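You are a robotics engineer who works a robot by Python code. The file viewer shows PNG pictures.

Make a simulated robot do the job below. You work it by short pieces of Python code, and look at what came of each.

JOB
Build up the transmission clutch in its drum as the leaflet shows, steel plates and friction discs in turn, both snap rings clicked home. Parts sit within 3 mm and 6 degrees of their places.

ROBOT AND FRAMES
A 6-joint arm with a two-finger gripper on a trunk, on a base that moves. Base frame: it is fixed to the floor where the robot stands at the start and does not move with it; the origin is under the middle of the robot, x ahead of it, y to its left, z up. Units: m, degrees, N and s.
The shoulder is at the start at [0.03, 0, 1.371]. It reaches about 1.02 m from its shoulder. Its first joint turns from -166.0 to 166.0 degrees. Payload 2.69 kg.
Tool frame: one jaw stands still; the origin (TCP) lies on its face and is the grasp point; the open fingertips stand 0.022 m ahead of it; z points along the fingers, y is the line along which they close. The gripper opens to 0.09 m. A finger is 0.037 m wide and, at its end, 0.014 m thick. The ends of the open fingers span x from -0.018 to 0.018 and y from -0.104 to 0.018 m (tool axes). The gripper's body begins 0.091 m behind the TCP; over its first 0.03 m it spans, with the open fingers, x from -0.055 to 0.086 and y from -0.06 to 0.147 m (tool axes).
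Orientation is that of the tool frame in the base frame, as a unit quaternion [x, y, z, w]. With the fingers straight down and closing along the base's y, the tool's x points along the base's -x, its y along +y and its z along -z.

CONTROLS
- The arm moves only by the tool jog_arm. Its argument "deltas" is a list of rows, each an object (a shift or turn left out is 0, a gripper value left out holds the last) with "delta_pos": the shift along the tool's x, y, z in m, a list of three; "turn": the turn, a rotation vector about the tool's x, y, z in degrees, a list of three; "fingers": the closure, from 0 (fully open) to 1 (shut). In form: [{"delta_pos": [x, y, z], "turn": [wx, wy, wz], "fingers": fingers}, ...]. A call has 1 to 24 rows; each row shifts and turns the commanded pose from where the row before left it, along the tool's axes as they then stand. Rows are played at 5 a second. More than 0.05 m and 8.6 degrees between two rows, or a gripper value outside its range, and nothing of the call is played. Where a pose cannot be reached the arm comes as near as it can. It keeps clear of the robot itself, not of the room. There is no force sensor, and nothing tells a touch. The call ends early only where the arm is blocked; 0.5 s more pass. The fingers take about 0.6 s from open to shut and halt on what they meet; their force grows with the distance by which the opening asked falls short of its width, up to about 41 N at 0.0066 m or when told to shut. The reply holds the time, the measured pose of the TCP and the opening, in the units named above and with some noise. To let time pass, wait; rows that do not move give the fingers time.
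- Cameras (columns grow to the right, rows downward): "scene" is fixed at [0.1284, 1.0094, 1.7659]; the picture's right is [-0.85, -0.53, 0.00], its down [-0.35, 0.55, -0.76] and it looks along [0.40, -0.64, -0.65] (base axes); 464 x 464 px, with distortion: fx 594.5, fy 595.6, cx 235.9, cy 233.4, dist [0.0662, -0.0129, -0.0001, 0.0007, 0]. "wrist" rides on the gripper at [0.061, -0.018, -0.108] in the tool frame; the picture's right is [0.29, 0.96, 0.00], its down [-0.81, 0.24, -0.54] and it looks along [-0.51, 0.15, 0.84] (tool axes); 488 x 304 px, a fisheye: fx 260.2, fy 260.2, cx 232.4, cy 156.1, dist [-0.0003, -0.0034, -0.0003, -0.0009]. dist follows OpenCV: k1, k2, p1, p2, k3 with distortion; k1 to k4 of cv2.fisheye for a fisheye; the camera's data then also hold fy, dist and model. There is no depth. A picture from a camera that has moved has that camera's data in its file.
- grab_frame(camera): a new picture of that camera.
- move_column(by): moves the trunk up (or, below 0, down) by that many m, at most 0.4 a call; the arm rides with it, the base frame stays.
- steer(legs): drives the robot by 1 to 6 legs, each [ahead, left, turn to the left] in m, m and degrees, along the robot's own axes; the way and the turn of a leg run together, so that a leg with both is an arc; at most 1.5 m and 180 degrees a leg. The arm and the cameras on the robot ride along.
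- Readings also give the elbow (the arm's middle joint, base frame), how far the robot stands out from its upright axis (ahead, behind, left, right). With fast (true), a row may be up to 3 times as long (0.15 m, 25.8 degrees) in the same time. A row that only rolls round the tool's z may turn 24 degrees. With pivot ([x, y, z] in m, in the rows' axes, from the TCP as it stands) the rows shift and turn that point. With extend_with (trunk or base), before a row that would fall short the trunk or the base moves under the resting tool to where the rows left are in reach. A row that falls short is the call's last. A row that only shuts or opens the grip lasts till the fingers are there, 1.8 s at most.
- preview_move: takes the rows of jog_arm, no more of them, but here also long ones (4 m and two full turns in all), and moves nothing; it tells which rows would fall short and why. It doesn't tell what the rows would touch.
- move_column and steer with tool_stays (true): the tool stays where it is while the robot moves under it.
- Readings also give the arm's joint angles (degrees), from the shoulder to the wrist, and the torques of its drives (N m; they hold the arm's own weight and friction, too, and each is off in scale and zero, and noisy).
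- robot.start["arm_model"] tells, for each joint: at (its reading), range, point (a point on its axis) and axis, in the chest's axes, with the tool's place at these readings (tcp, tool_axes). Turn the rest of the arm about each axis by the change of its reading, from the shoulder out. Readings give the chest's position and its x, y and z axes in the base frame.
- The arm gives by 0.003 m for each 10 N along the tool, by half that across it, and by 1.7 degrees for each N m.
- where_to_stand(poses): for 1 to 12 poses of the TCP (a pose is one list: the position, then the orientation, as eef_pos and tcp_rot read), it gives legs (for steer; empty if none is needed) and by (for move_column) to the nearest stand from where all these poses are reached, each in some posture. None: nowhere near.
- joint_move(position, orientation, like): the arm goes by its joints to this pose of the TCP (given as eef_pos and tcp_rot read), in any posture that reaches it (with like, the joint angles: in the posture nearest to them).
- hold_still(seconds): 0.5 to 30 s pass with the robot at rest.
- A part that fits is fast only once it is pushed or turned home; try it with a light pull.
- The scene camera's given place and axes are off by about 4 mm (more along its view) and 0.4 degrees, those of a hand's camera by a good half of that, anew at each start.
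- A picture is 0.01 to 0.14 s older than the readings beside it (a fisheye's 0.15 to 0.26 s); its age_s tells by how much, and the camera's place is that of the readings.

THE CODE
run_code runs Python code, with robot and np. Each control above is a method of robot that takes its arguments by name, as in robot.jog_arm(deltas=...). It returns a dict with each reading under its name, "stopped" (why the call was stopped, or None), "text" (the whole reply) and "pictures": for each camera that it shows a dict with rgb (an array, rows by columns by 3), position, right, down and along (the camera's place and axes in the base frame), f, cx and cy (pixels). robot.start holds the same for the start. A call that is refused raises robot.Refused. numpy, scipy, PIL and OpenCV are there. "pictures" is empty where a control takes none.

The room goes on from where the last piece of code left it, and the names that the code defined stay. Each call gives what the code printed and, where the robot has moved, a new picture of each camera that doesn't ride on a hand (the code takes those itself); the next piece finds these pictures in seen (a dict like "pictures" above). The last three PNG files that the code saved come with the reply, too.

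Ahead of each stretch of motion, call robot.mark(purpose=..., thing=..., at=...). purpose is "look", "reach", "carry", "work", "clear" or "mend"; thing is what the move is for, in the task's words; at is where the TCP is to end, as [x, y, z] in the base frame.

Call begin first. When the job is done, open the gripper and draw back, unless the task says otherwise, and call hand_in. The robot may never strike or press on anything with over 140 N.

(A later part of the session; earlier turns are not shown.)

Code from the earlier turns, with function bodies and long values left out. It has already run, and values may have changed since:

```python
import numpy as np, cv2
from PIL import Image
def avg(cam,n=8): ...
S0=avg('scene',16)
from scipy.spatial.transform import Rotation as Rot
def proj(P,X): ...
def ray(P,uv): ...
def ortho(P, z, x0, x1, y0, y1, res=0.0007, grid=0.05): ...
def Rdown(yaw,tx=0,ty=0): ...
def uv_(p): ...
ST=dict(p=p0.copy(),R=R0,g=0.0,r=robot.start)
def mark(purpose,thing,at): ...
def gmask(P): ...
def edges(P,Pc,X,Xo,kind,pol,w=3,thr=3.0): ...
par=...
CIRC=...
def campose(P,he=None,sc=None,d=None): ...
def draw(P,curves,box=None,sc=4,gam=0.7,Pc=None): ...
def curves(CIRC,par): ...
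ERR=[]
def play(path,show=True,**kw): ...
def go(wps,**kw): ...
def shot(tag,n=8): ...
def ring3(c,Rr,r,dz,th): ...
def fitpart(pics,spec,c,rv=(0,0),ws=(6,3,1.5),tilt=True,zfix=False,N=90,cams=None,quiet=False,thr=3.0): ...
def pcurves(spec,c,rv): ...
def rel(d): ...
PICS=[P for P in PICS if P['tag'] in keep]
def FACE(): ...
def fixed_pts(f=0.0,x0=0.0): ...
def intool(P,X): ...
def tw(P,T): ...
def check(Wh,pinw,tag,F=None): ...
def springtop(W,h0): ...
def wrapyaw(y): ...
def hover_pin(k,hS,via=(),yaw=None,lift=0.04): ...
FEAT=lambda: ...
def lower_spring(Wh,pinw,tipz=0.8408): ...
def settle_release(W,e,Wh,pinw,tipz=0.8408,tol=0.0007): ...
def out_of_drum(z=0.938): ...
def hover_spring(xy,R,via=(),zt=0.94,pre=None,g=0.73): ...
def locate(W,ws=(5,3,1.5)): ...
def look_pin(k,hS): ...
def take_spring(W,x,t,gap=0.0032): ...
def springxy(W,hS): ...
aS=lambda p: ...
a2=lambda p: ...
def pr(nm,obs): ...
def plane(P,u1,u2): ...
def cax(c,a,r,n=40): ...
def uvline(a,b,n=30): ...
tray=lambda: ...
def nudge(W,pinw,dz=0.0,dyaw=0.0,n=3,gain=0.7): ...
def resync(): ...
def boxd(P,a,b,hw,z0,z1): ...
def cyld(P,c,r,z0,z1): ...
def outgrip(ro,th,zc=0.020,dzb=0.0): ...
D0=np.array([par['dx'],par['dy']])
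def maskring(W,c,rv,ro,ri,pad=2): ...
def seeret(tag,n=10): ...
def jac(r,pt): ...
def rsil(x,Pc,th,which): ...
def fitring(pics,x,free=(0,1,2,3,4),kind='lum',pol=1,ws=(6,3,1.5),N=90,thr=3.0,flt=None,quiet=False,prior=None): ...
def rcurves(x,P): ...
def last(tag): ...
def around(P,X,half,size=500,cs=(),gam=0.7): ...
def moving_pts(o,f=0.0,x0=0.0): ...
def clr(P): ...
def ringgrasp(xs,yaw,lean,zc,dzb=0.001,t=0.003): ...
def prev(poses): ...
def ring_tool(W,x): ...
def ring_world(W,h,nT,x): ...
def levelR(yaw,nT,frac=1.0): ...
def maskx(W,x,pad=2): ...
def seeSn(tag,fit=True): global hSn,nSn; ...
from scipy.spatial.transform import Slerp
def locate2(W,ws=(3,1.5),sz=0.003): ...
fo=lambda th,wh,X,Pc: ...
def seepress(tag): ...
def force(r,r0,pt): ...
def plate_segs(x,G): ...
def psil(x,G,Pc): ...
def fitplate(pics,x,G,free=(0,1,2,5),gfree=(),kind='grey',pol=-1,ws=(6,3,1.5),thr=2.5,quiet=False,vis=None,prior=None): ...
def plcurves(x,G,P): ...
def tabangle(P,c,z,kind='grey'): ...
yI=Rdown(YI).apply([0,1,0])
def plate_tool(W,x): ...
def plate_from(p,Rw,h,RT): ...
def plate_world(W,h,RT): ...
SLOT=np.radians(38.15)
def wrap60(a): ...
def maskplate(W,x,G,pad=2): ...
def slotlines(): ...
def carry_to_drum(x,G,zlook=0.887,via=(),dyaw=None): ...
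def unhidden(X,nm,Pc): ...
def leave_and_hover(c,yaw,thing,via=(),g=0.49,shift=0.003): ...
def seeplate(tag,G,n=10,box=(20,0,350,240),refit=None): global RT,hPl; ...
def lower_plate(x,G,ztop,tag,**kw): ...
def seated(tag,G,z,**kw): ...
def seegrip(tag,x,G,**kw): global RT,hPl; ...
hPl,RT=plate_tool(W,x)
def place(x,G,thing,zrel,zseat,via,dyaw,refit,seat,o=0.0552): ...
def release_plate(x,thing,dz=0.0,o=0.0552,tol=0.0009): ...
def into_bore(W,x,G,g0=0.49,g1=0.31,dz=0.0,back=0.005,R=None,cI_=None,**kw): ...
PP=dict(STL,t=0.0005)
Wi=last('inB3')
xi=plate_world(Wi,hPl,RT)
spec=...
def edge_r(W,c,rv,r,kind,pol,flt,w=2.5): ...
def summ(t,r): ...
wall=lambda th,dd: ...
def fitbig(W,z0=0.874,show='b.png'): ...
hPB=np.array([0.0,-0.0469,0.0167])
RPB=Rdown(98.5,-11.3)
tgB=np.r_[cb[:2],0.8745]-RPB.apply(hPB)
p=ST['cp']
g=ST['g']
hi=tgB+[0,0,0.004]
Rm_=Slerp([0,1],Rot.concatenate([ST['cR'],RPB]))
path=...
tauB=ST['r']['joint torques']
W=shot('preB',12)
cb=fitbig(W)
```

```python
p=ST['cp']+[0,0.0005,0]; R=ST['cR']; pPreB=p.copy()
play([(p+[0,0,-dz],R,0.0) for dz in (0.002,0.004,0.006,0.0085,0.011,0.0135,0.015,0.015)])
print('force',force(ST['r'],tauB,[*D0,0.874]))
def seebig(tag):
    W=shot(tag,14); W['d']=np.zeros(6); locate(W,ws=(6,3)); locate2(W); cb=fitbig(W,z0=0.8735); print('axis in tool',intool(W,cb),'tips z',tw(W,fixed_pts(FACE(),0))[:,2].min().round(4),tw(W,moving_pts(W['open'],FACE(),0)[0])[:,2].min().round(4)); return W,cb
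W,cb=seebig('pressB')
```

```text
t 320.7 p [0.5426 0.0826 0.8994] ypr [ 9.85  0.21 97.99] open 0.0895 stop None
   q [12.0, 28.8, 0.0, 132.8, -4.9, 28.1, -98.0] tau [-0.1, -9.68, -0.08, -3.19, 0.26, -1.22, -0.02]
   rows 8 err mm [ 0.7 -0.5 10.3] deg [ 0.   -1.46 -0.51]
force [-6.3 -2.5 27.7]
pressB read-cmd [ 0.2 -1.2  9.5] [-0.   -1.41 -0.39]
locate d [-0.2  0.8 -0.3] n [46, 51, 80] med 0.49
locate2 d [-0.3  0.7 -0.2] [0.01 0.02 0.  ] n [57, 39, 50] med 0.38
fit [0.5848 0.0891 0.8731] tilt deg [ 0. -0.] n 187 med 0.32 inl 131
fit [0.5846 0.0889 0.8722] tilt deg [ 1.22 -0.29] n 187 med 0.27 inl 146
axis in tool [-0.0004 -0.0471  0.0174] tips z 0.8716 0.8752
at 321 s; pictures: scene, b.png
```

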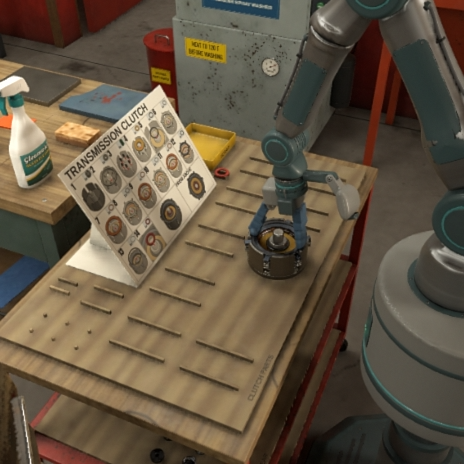

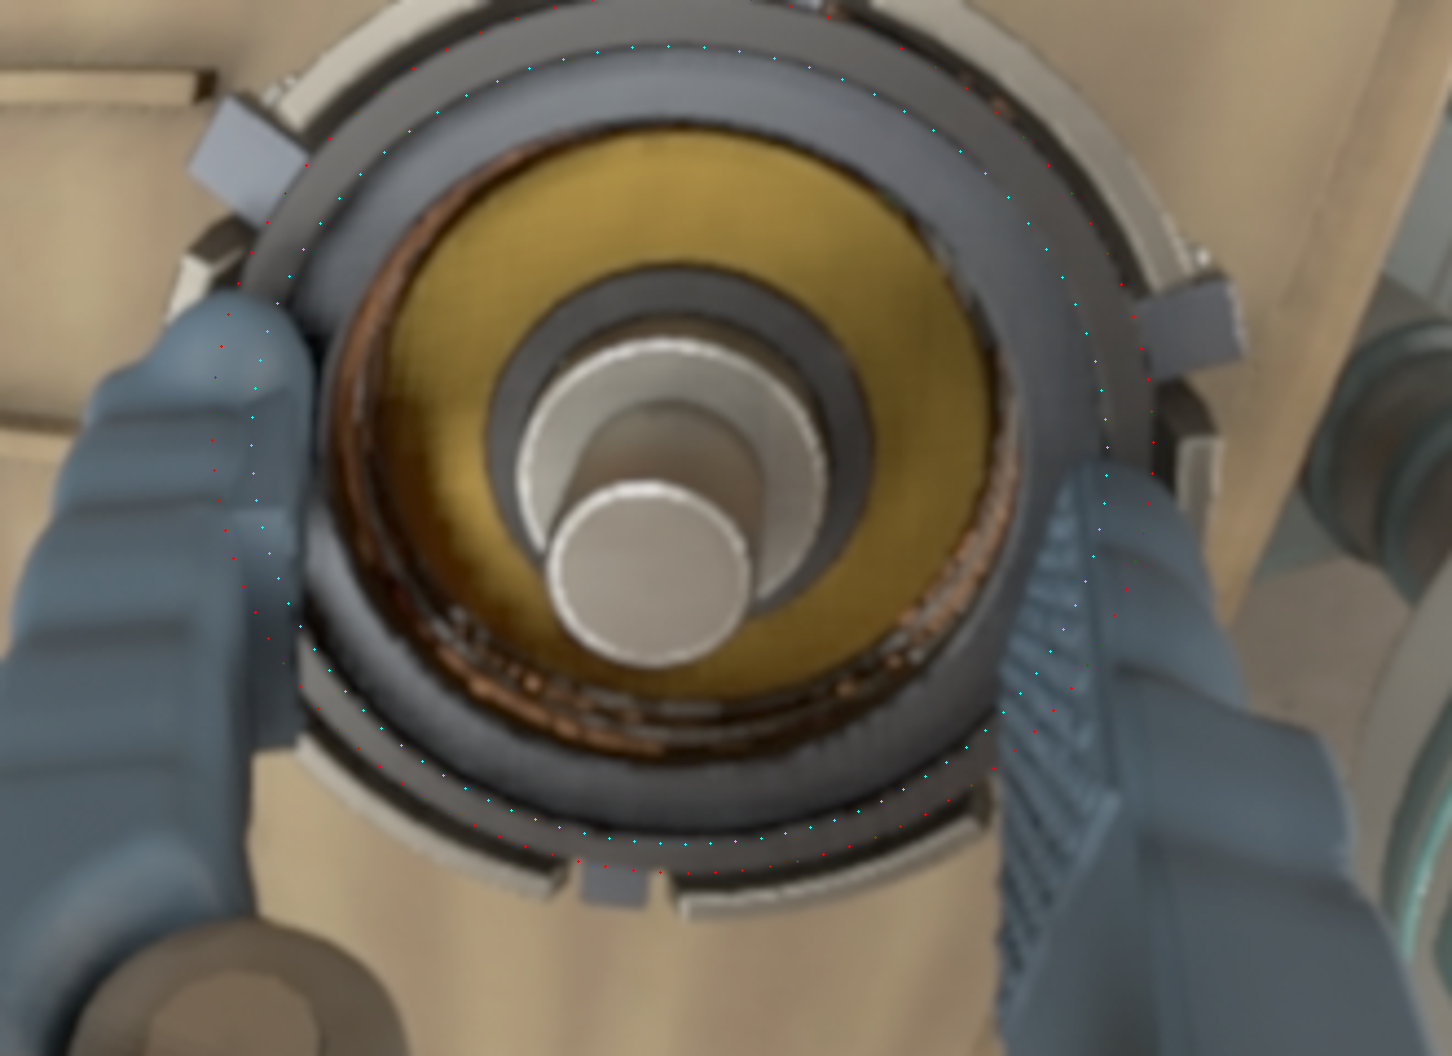

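```python
p=ST['cp']; R=ST['cR']
play([(p+[0,0,-dz],R,0.0) for dz in (0.002,0.004,0.005,0.005)]); print('force',force(ST['r'],tauB,[*D0,0.874]))
W,cb=seebig('pressB2')
hK=np.array([0.0,-0.0424,0.0172]); RK=Rdown(98.5,-7.5); pK=np.r_[0.5847,0.0889,0.8733]-RK.apply(hK); gK=1-0.066/0.09
p=ST['cp']; up=pPreB+[0,0,-0.001]; Rm_=Slerp([0,1],Rot.concatenate([R,RK])); inn=pK-0.002*yI
path=[(p+(up-p)*s,R,0.0) for s in (0.25,0.6,0.9)]+[(up,R,gK),((up+inn+[0,0,0.007])/2,Rm_(0.5),gK),(inn+[0,0,0.007],RK,gK),(inn+[0,0,0.003],RK,gK),(inn,RK,gK),(pK,RK,gK),(pK+0.0025*yI,RK,gK),(pK+0.0025*yI,RK,gK)]
play(path); print('force',force(ST['r'],tauB,[*(D0+0.055*yI[:2]),0.872]))
W,cb=seebig('hookB')
```

```text
t 321.6 p [0.5425 0.0826 0.8992] ypr [ 9.78  0.29 98.  ] open 0.0895 stop None
   q [11.9, 28.9, 0.0, 132.7, -5.0, 28.0, -97.9] tau [-0.36, -3.94, 0.19, -1.92, 0.36, -1.99, -0.12]
   rows 4 err mm [ 0.6 -0.5 15.1] deg [-0.07 -1.55 -0.5 ]
force [-9.6 -3.7 45.2]
pressB2 read-cmd [ 0.1 -1.2 14.4] [-0.06 -1.5  -0.38]
locate d [-0.2  0.8 -0.3] n [46, 48, 80] med 0.52
locate2 d [-0.3  0.8 -0.2] [0.01 0.02 0.  ] n [57, 41, 50] med 0.39
fit [0.5847 0.089  0.8731] tilt deg [ 0. -0.] n 185 med 0.28 inl 126
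fit [0.5846 0.0889 0.8723] tilt deg [ 1.12 -0.33] n 185 med 0.24 inl 145
axis in tool [-0.0004 -0.0471  0.0173] tips z 0.8714 0.8752
t 324.1 p [0.547  0.0827 0.8964] ypr [ 7.17  0.12 98.54] open 0.0659 stop None
   q [12.2, 28.1, 0.0, 134.4, -4.3, 24.4, -99.1] tau [0.14, -15.03, 0.09, 0.45, 0.19, 2.15, 0.07]
   rows 11 err mm [4.1 0.1 0.5] deg [-0.06 -0.35  0.04]
force [ 7.5 -1.8  3.4]
hookB read-cmd [ 3.5 -0.7  1. ] [-0.04 -0.27  0.05]
locate d [ 0.1  0.6 -1. ] n [53, 61, 80] med 0.59
locate2 d [ 0.   0.6 -1. ] [0.   0.03 0.  ] n [67, 50, 50] med 0.46
fit [0.5847 0.089  0.873 ] tilt deg [ 0. -0.] n 182 med 0.33 inl 130
fit [0.5846 0.0889 0.8722] tilt deg [ 1.03 -0.37] n 183 med 0.27 inl 136
axis in tool [-0.0007 -0.0415  0.0177] tips z 0.8686 0.8698
at 324 s; pictures: scene, b.png
```

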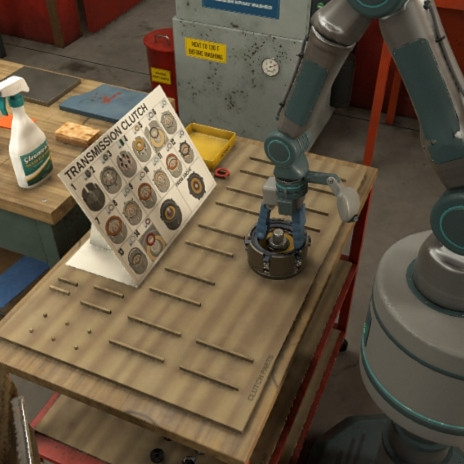

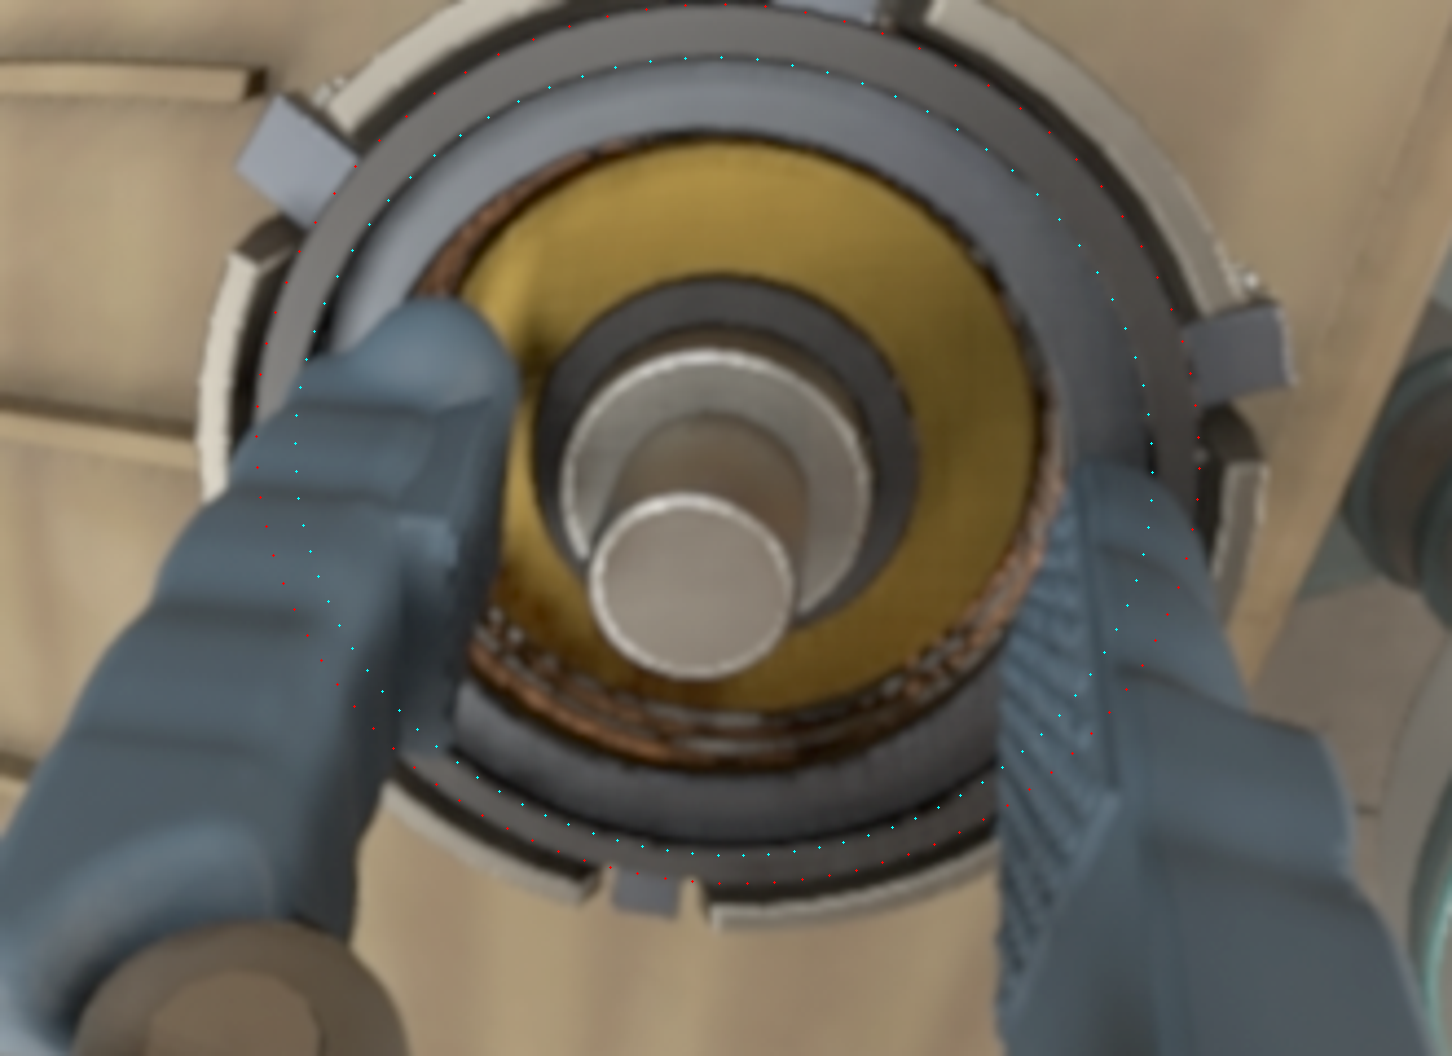

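```python
p=ST['cp']; R=ST['cR']
play([(p+[0,0,dz],R,gK) for dz in (0.0015,0.003,0.003)]); print('force',force(ST['r'],tauB,[*(D0+0.055*yI[:2]),0.872]))
W,cb=seebig('pullB')
xa,_=fitplate([W],np.r_[0.5848,0.0888,0.868,0,0,SLOT],PP,free=(0,1,2,5),ws=(2.5,1.5),vis=lambda X,nm,Pc:unhidden(X,nm,Pc)&(nm!='o'),kind='lum',pol=0)
Sn=avg('scene',16); xr_=np.r_[0.878,-0.123,0.8205,0,0,0.02,0.0125,0.004]
xr_=fitring([S0,Sn],xr_,free=(0,1),kind='red',pol=-1,ws=(10,6,3)); xr_=fitring([S0,Sn],xr_,free=(0,1,5,6),kind='red',pol=-1,ws=(4,3)); print(uv_(xr_[:3]))
vis=[P for P in PICS if P['tag'] in('hovPl','inBore','gripP3','gripF3','afterSteer') and 10<proj(campose(P),xr_[:3])[0][0]<470 and 10<proj(campose(P),xr_[:3])[0][1]<295]
Image.fromarray(np.hstack([around(Sn,xr_[:3],20,500,rcurves(xr_,Sn),0.8),around(Sn,xr_[:3],20,500,[],0.8),around(S0,xr_[:3],20,500,[],0.8)])).save('a.png')
```

```text
t 324.8 p [0.5427 0.0829 0.8996] ypr [ 7.41  0.18 98.55] open 0.0659 stop None
   q [12.3, 27.6, 0.0, 134.7, -4.2, 24.8, -99.4] tau [0.77, -17.11, 0.07, -4.26, 0.11, 0.53, 0.01]
   rows 3 err mm [-0.2  0.3  0.7] deg [-0.16 -0.11  0.05]
force [ 0.9 -0.5  1.1]
pullB read-cmd [-0.3 -0.2  0.3] [-0.08 -0.03 -0.  ]
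locate d [ 1.9  0.6 -0.9] n [53, 61, 80] med 0.44
locate2 d [ 1.8  0.7 -1. ] [0.01 0.02 0.  ] n [66, 50, 50] med 0.36
fit [0.5847 0.089  0.8732] tilt deg [ 0. -0.] n 181 med 0.36 inl 138
fit [0.5847 0.0889 0.8725] tilt deg [ 0.94 -0.15] n 181 med 0.31 inl 142
axis in tool [ 0.0002 -0.0436  0.0194] tips z 0.871 0.8719
plate [0.5856 0.0894 0.8679] tilt [0. 0.] phi 38.05 {} n 80 med 0.43 inl 51
ring [ 0.8786 -0.131   0.8205] tilt [0. 0.] ro ri t [20.  12.5  4. ] n 360 med 0.12 inl 343
ring [ 0.8786 -0.1309  0.8205] tilt [0. 0.] ro ri t [19.9 11.7  4. ] n 360 med 0.11 inl 359
[ 0.8496 -0.2594]
at 325 s; pictures: scene, b.png, a.png
```

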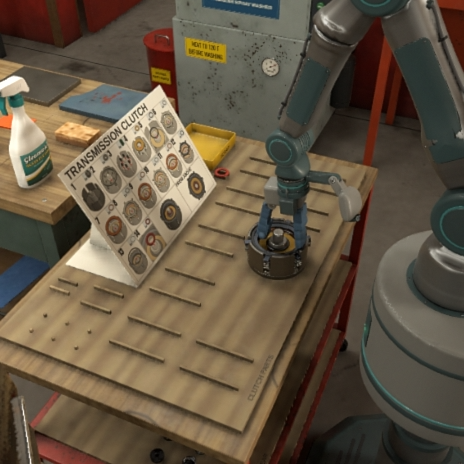

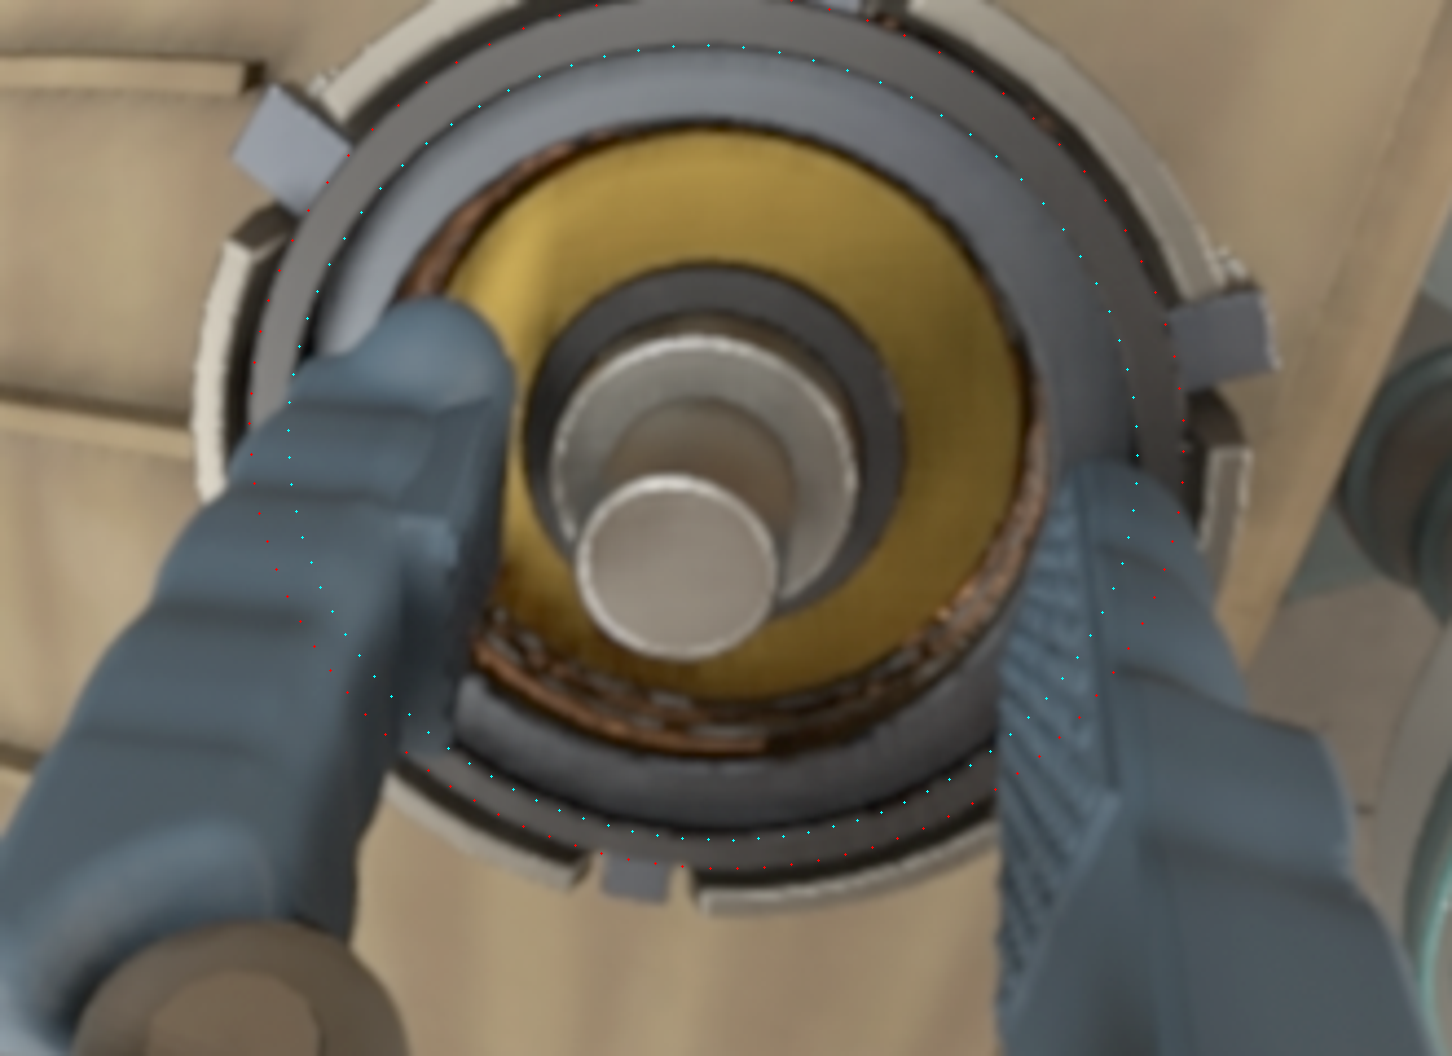

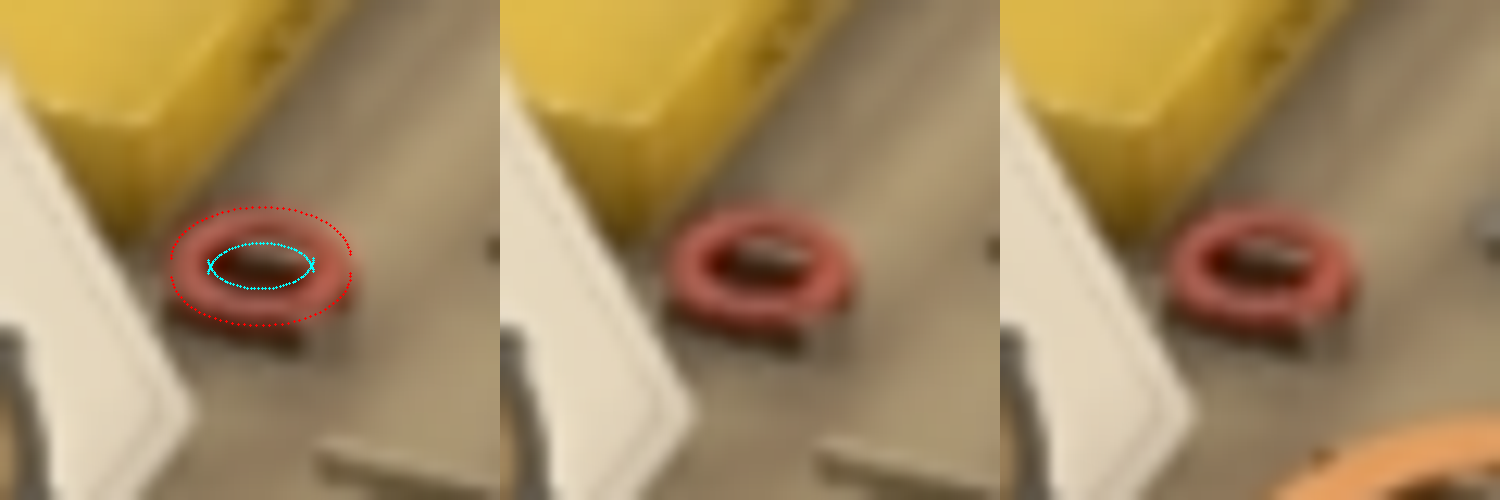

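```python
txr,o_r,cr=outgrip(0.0199,0.004,0.0205,0.001); print(txr,o_r,cr)
Rr_=Rdown(9,txr); yR=Rdown(9).apply([0,1,0]); pr=xr_[:3]-Rr_.apply(cr); p=ST['cp']-0.003*yI; gr0=1-0.047/0.09
mark('clear','large snap ring',np.r_[p[:2],0.928])
mark('reach','red ring',pr)
go([(p+[0,0,0.004],),(np.r_[p[:2],0.928],),(np.r_[p[:2]*0.7+pr[:2]*0.3,0.938],Rdown(70,txr),gr0),(pr+0.003*yR+[-0.03,-0.005,0.085],Rr_),(pr+0.003*yR+[0,0,0.045],)],v=0.2,acc=0.4,blend=0.012,w=40)
W=shot('hovRed',12); W['d']=np.zeros(6)
x1=fitring([W],xr_,free=(0,1),kind='red',pol=-1,ws=(8,4,2)); x2=fitring([W,Sn,S0],x1,free=(0,1,2,5,6,7),kind='red',pol=-1,ws=(3,1.5)); x3=fitring([W],x2,free=(0,1,5,6,7),kind='red',pol=-1,ws=(2,1.5)); print(intool(W,x3[:3]))
Image.fromarray(draw(W,rcurves(x3,W),None,3,0.8)).save('a.png')
Image.fromarray(np.hstack([(255*(ortho(campose(W),z,0.83,0.94,-0.19,-0.07,0.0002,0.01)/255.)**0.8).astype(np.uint8) for z in (0.8168,0.841)])).save('b.png')
```

```text
-12.08532315991482 0.03872780587728962 [ 0.001  -0.0188  0.0163]
t 328.5 p [ 0.8759 -0.1153  0.8872] ypr [11.75  0.11  9.  ] open 0.0471 stop None
   q [29.9, 66.8, 0.0, 51.1, 10.8, 68.6, -35.8] tau [0.4, -33.77, 0.06, -9.66, 0.37, 0.06, -0.06]
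   rows 16 err mm [-0.9 -2.3  1.8] deg [-0.35  0.06  0.  ]
hovRed read-cmd [-0.7 -2.3  1.8] [-0.23  0.07 -0.03]
ring [ 0.8781 -0.1271  0.8205] tilt [0. 0.] ro ri t [19.9 11.7  4. ] n 152 med 0.39 inl 85
ring [ 0.8771 -0.1276  0.8238] tilt [0. 0.] ro ri t [19.5 13.3  5. ] n 540 med 0.2 inl 471
ring [ 0.8767 -0.1278  0.8238] tilt [0. 0.] ro ri t [19.7 12.9  1.8] n 180 med 0.13 inl 179
[ 0.0012 -0.0252  0.0595]
at 329 s; pictures: scene, a.png, b.png
```

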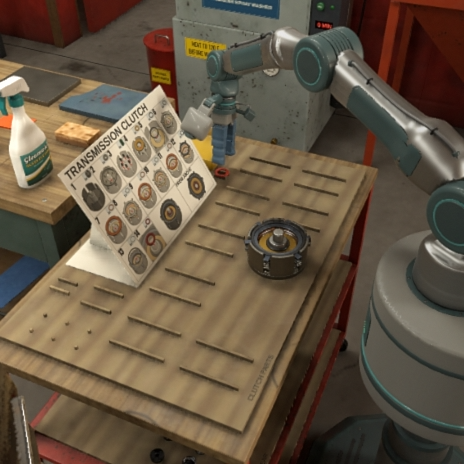

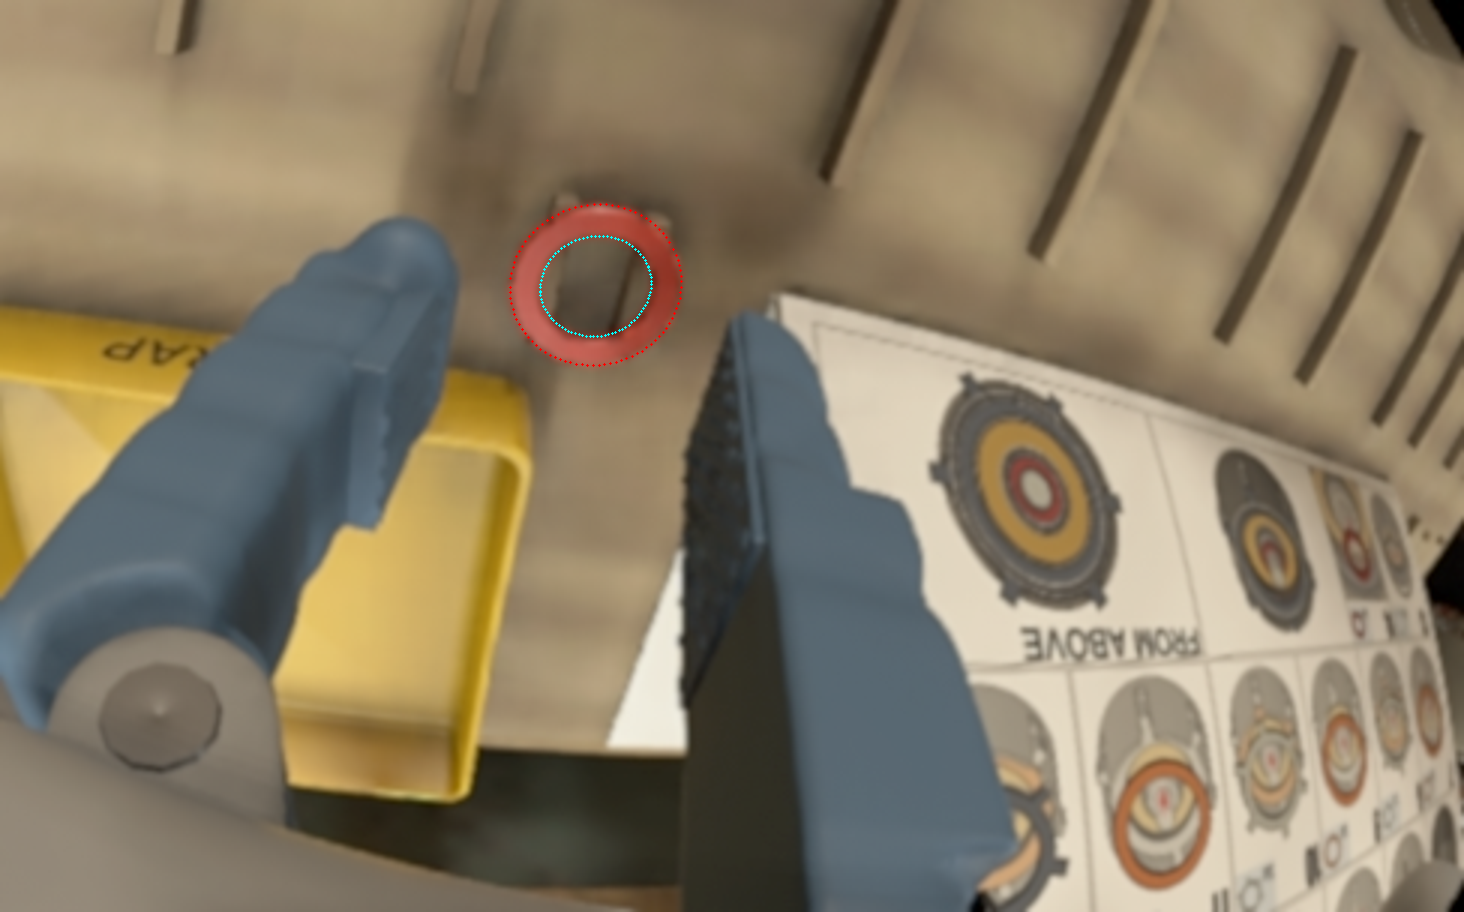

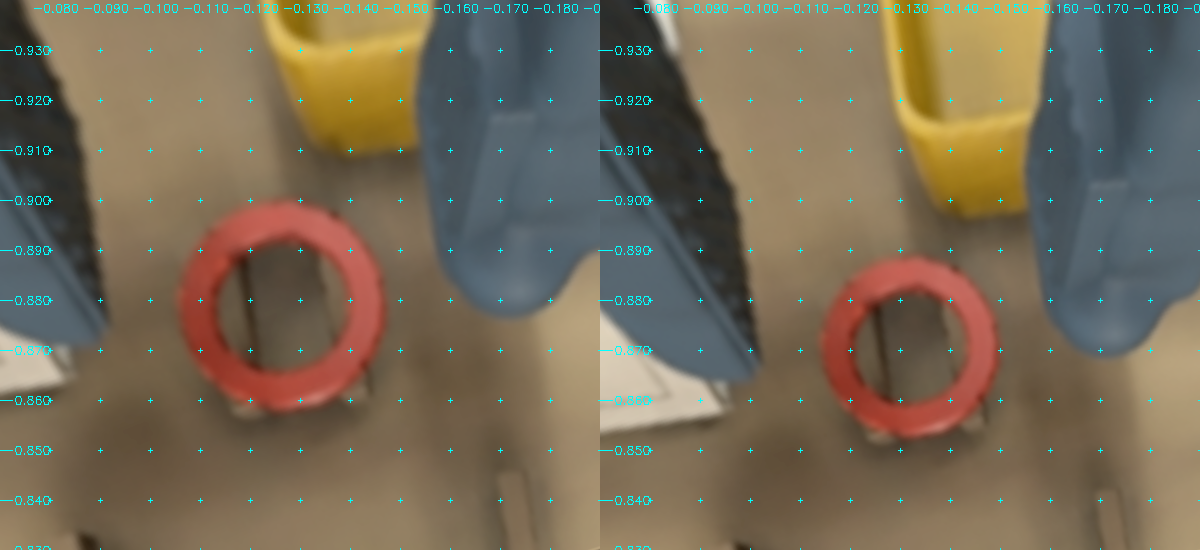

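```python
xr_=np.r_[0.8771,-0.1276,0.8228,0,0,0.0198,0.0129,0.003]; KR=dict(kind='red',pol=-1)
xr_=fitring([W],xr_,free=(0,1),ws=(2,1.5),**KR)
off=(W['pe']-W['cp'])*0.6; pr=xr_[:3]-Rr_.apply(cr)-off*[1,1,0]; pa=pr+0.003*yR
go([(pa+[0,0,0.02],),(pa,)],v=0.06,acc=0.2,blend=0.003)
W=shot('atRed',10); W['d']=np.zeros(6); x1=fitring([W],xr_,free=(0,1,2),ws=(5,3,1.5),prior=[.05,.05,1,0,0,0,0,0],**KR); h=intool(W,x1[:3]); print(h,'want',cr)
a1=draw(W,rcurves(x1,W),(90,30,300,200),4)
d=h-cr
if abs(ERR[-1][2])<3 and np.abs(d).max()<0.006:
    p1=rel([d[0]*(abs(d[0])>0.0008),d[1]+0.0004,0]); p1[2]=ST['cp'][2]+np.clip(x1[2]-(W['pe']+W['Re'].apply(cr))[2],-0.0015,0.0015); R=ST['cR']; gr1=1-0.035/0.09
    play([(p1,R,gr0)]*2+[(p1,R,gr1)]*4)
    W=shot('gripRed',10); W['d']=np.zeros(6); x1=fitring([W],x1,free=(0,1,2,3,4),ws=(5,3,1.5),prior=[.05,.05,1,.5,.5,0,0,0],**KR); print(ring_tool(W,x1))
Image.fromarray(np.hstack([a1,draw(W,rcurves(x1,W),(90,30,300,200),4)])).save('a.png')
```

```text
ring [ 0.8772 -0.1275  0.8228] tilt [0. 0.] ro ri t [19.8 12.9  3. ] n 180 med 0.25 inl 157
t 330.7 p [ 0.8765 -0.1095  0.8449] ypr [11.75  0.11  9.  ] open 0.0471 stop None
   q [29.5, 70.2, 0.0, 50.9, 11.2, 65.3, -36.1] tau [0.27, -33.96, 0.25, -9.19, 0.41, 0.04, 0.0]
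   rows 6 err mm [ 0.7 -1.2  2.2] deg [-0.35  0.06  0.  ]
atRed read-cmd [ 1.4 -1.5  1.9] [-0.27  0.04  0.01]
ring [ 0.8771 -0.1275  0.824 ] tilt [0. 0.] ro ri t [19.8 12.9  3. ] n 180 med 0.4 inl 125
[ 0.0028 -0.0213  0.0166] want [ 0.001  -0.0188  0.0163]
t 332.4 p [ 0.8751 -0.1122  0.8432] ypr [12.1  0.1  8.9] open 0.0381 stop None
   q [29.8, 70.2, 0.0, 51.1, 11.4, 65.3, -36.6] tau [0.58, -32.67, 0.42, -9.59, 0.33, 0.18, 0.04]
   rows 6 err mm [ 0.8 -1.6  1.2] deg [ 0.   0.1 -0.1]
gripRed read-cmd [ 0.3 -2.2  1.5] [ 0.05  0.08 -0.05]
ring [ 0.8767 -0.1277  0.824 ] tilt [0.7 0. ] ro ri t [19.8 12.9  3. ] n 162 med 0.45 inl 107
(array([ 0.0002, -0.0188,  0.0159]), array([ 0.0023,  0.1989, -0.98  ]))
at 332 s; pictures: scene, a.png
```

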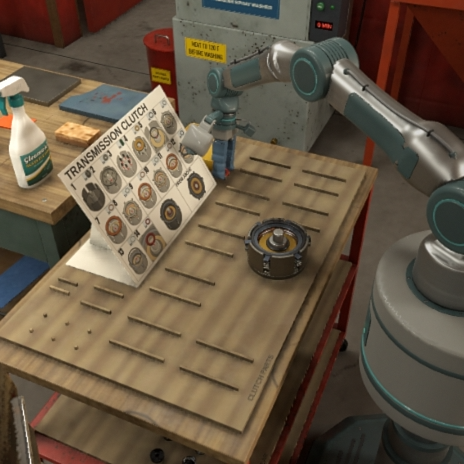

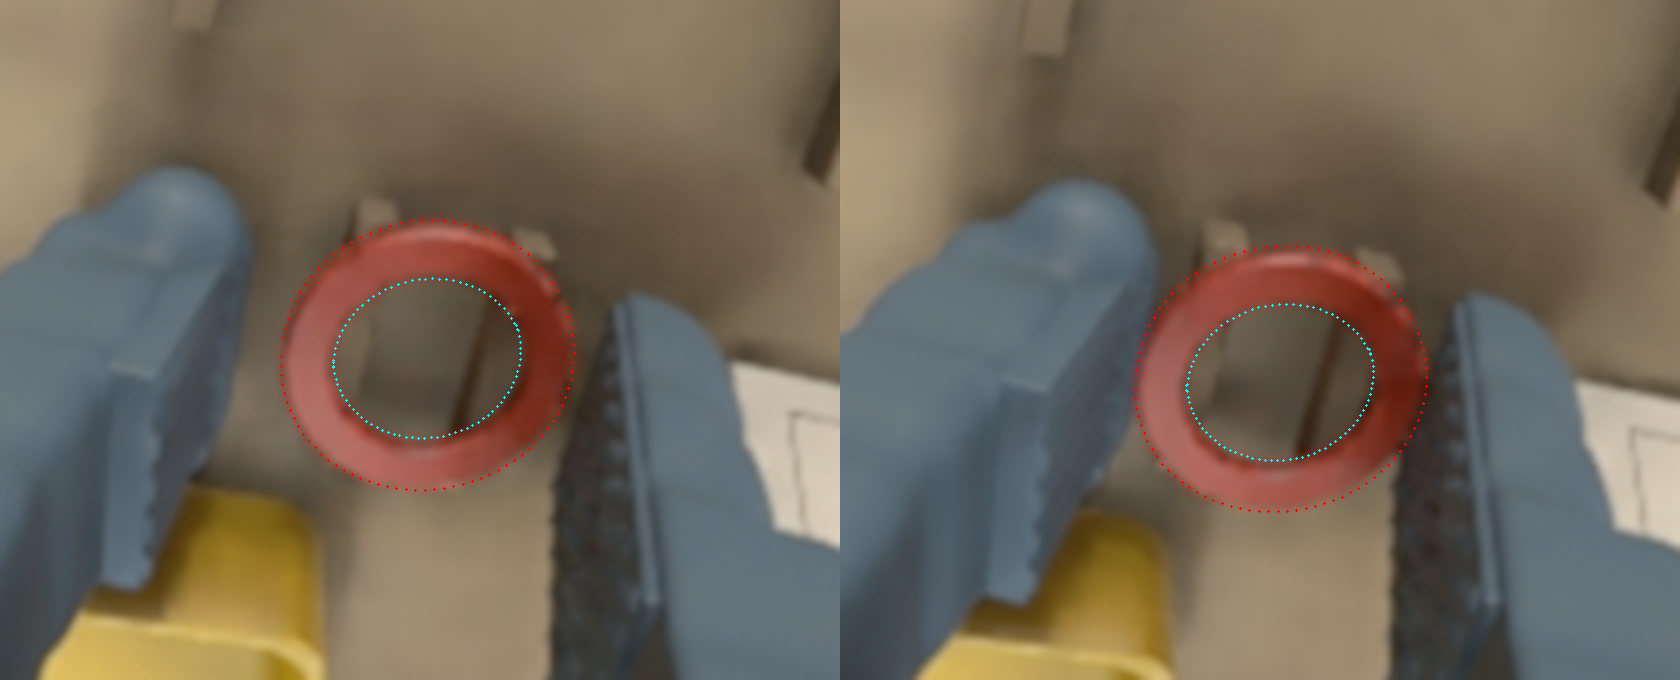

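```python
hRd,nRd=ring_tool(W,x1); Rq=Rdown(55,txr); tg=np.r_[D0,0.903]-Rq.apply(hRd); p=ST['cp']
mark('carry','red ring',tg-[0,0,0.028])
go([(p+[-0.002,0,0.045],),(p+[-0.07,0.02,0.10],),(tg+[0,0,0.02],Rq),(tg,)],v=0.18,acc=0.35,blend=0.015,w=30)
def seered(tag):
    W=shot(tag,12); W['d']=np.zeros(6); x=ring_world(W,hRd,nRd,xr_)
    x=fitring([W],x,ws=(3,1.5),prior=[.3,.3,3,1,1,0,0,0],**KR); h,n=ring_tool(W,x); print('   in tool',h,n)
    maskx(W,x); locate(W,ws=(5,3)); locate2(W); xw=ring_world(W,h,n,x); print('ring',xw[:3],'hub-ring mm',((D0-xw[:2])*1000).round(1))
    Image.fromarray(draw(W,rcurves(xw,W)+curves(CIRC[9:],par),(60,0,340,230),5)).save('a.png'); return W,xw
W,xw=seered('overPin')
```

```text
t 336.8 p [0.5723 0.0969 0.922 ] ypr [12.11 -0.08 54.82] open 0.0381 stop None
   q [14.6, 27.9, 0.0, 127.6, 10.0, 35.3, -70.6] tau [0.46, -18.89, 0.08, -5.24, 0.18, 0.31, -0.04]
   rows 16 err mm [-0.3 -0.2 -0.5] deg [ 0.08 -0.02 -0.18]
overPin read-cmd [ 0.4 -1.1 -0.1] [ 0.11 -0.03 -0.11]
ring [0.5853 0.0874 0.9028] tilt [1.7 0.1] ro ri t [19.8 12.9  3. ] n 149 med 0.38 inl 99
   in tool [ 0.     -0.0188  0.0159] [ 0.0209  0.1914 -0.9813]
locate d [-0.8  0.2 -0.4] n [50, 46, 36] med 0.31
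locate2 d [-0.9  0.2 -0.4] [ 0.01  0.   -0.  ] n [63, 43, 17] med 0.19
ring [0.5845 0.0875 0.9025] hub-ring mm [0.4 0.9]
at 337 s; pictures: scene, a.png
```

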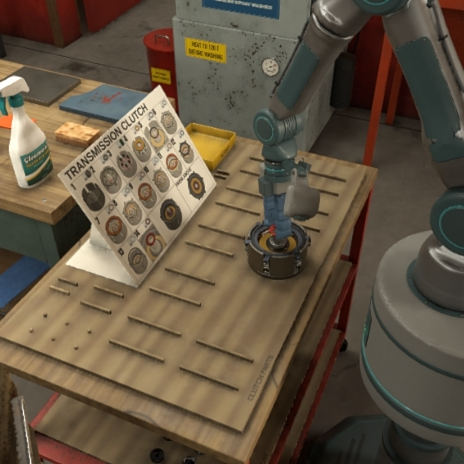

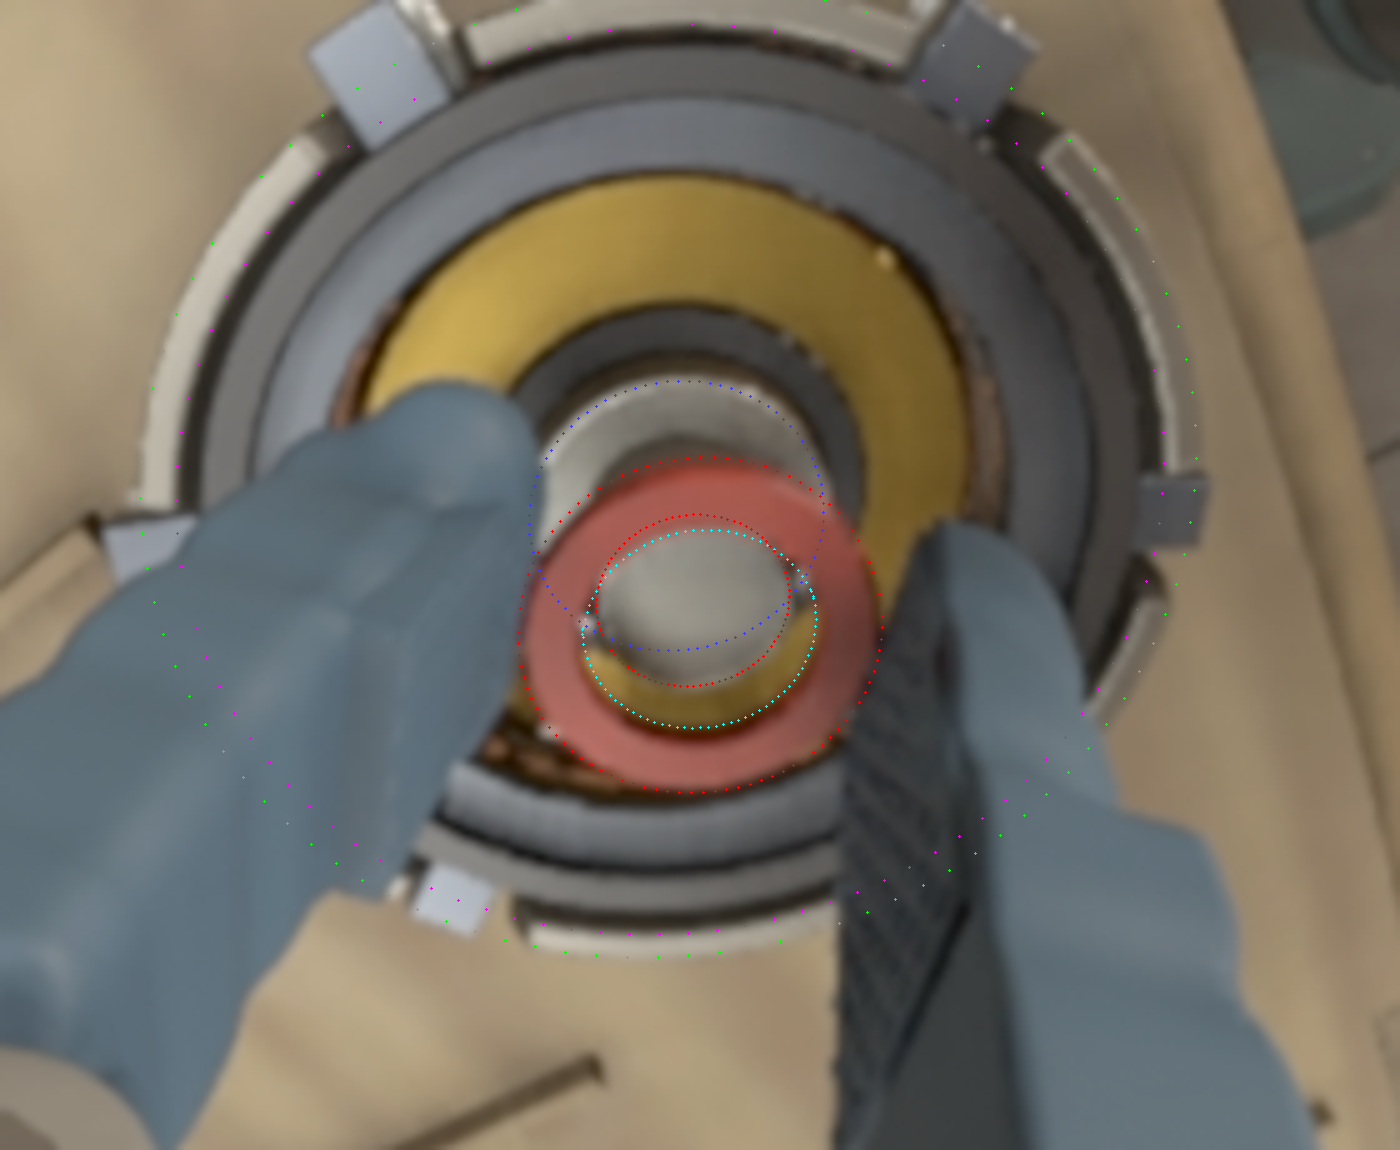

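```python
tg=ST['cp']+np.r_[(D0-xw[:2])*0.9,0.8808-xw[2]]
go([(tg+[0,0,0.019],),(tg,)],v=0.035,acc=0.15,blend=0.002)
print(force(ST['r'],[0.46,-19.5,0.08,-5.0,0.18,0.2,-0.04],[*D0,0.875]))
W,xw=seered('onPin')
```

```text
t 338.1 p [0.5723 0.0967 0.9025] ypr [11.97 -0.11 54.72] open 0.0381 stop None
   q [14.4, 30.7, 0.0, 127.7, 10.7, 32.6, -71.2] tau [0.16, -19.18, -0.03, -5.79, 0.48, -0.09, 0.0]
   rows 5 err mm [-0.7 -1.2  1.7] deg [ 0.02 -0.16 -0.28]
[-1.5 -1.4  1.1]
onPin read-cmd [-0.9 -1.6  1.2] [ 0.07 -0.12 -0.21]
ring [0.5844 0.0877 0.8823] tilt [-1.1  1.5] ro ri t [19.8 12.9  3. ] n 91 med 0.6 inl 45
   in tool [ 0.     -0.0188  0.0161] [-0.0323  0.1988 -0.9795]
locate d [ 0.7  0.2 -0.4] n [56, 50, 27] med 0.24
locate2 d [ 0.6  0.1 -0.4] [-0.01  0.02  0.  ] n [70, 47, 15] med 0.19
ring [0.585  0.0878 0.8819] hub-ring mm [-0.1  0.6]
at 338 s; pictures: scene, a.png
```

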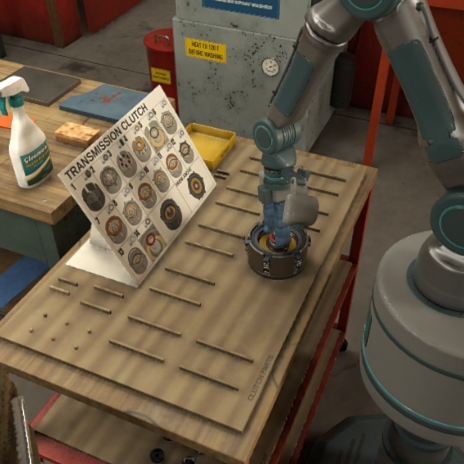

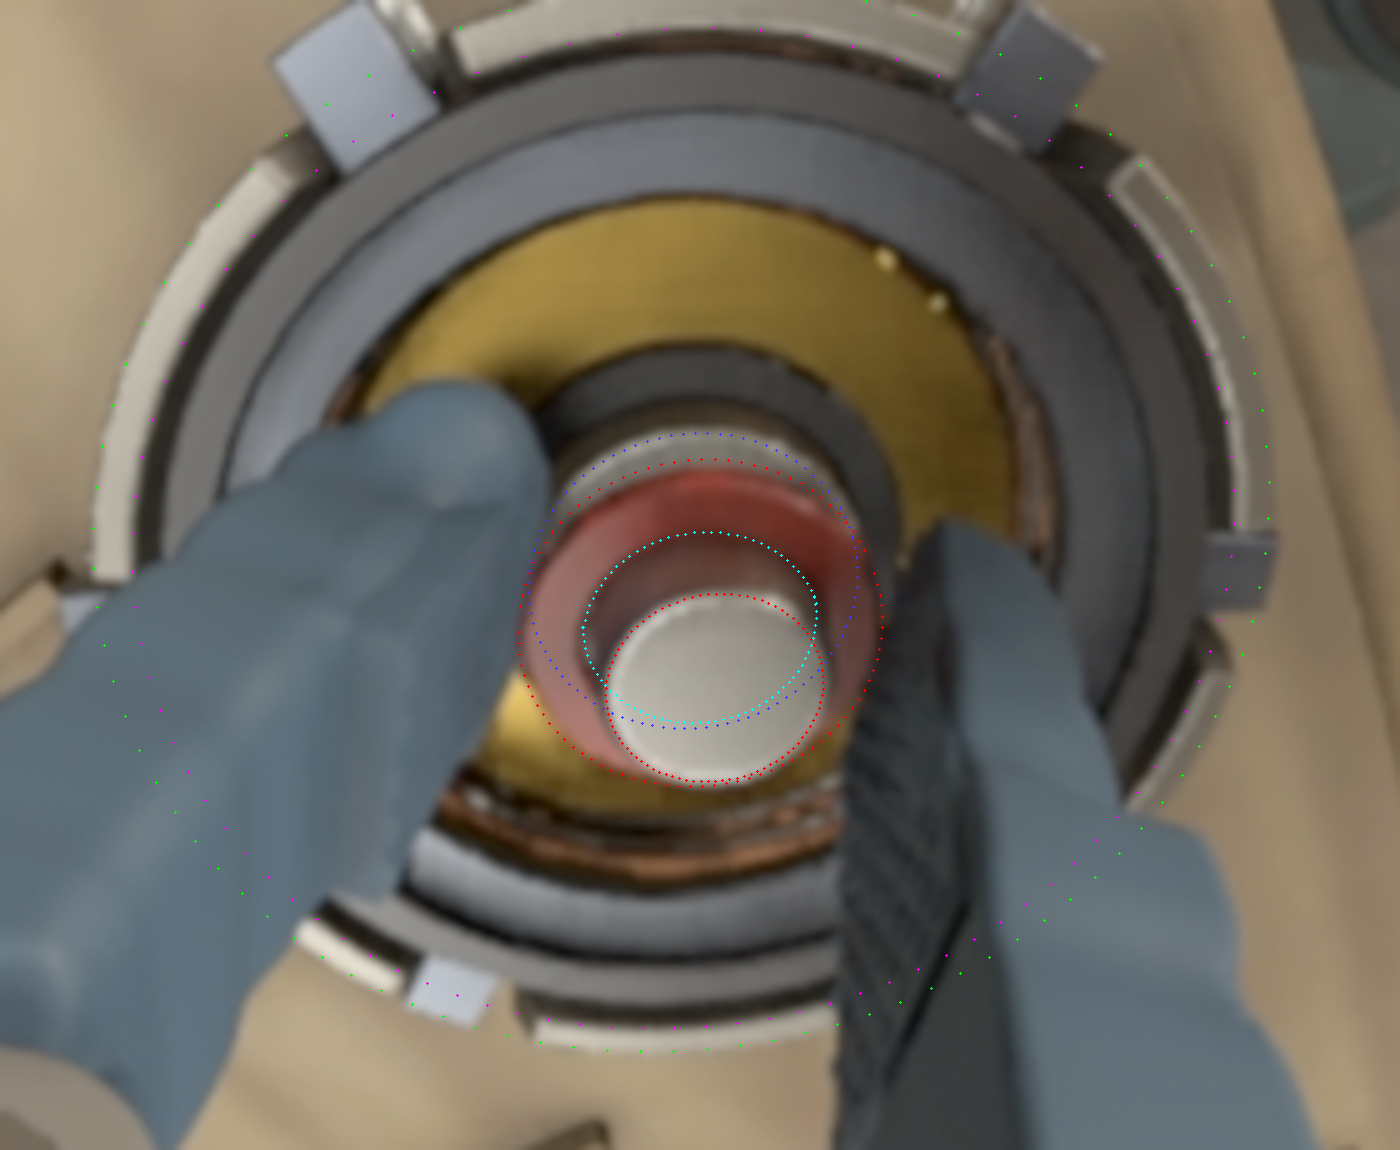

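```python
import inspect
W,xw=seered('pre_release')
S=avg('scene',8)
Image.fromarray(around(S,np.array([[*D0,0.88]]),60,800)).save('b.png')
print(xw)
```

```text
pre_release read-cmd [-0.9 -1.6  1.2] [ 0.07 -0.12 -0.21]
ring [0.5843 0.0877 0.8823] tilt [-0.9  1. ] ro ri t [19.8 12.9  3. ] n 99 med 0.72 inl 45
   in tool [ 0.0001 -0.0187  0.0161] [-0.0253  0.203  -0.9789]
locate d [ 0.7  0.2 -0.4] n [56, 49, 27] med 0.24
locate2 d [ 0.6  0.1 -0.4] [-0.01  0.02  0.  ] n [70, 47, 15] med 0.19
ring [0.5849 0.0878 0.8819] hub-ring mm [-0.   0.6]
[ 0.5849  0.0878  0.8819 -0.0159  0.0181  0.0198  0.0129  0.003 ]
at 338 s; pictures: a.png, b.png
```

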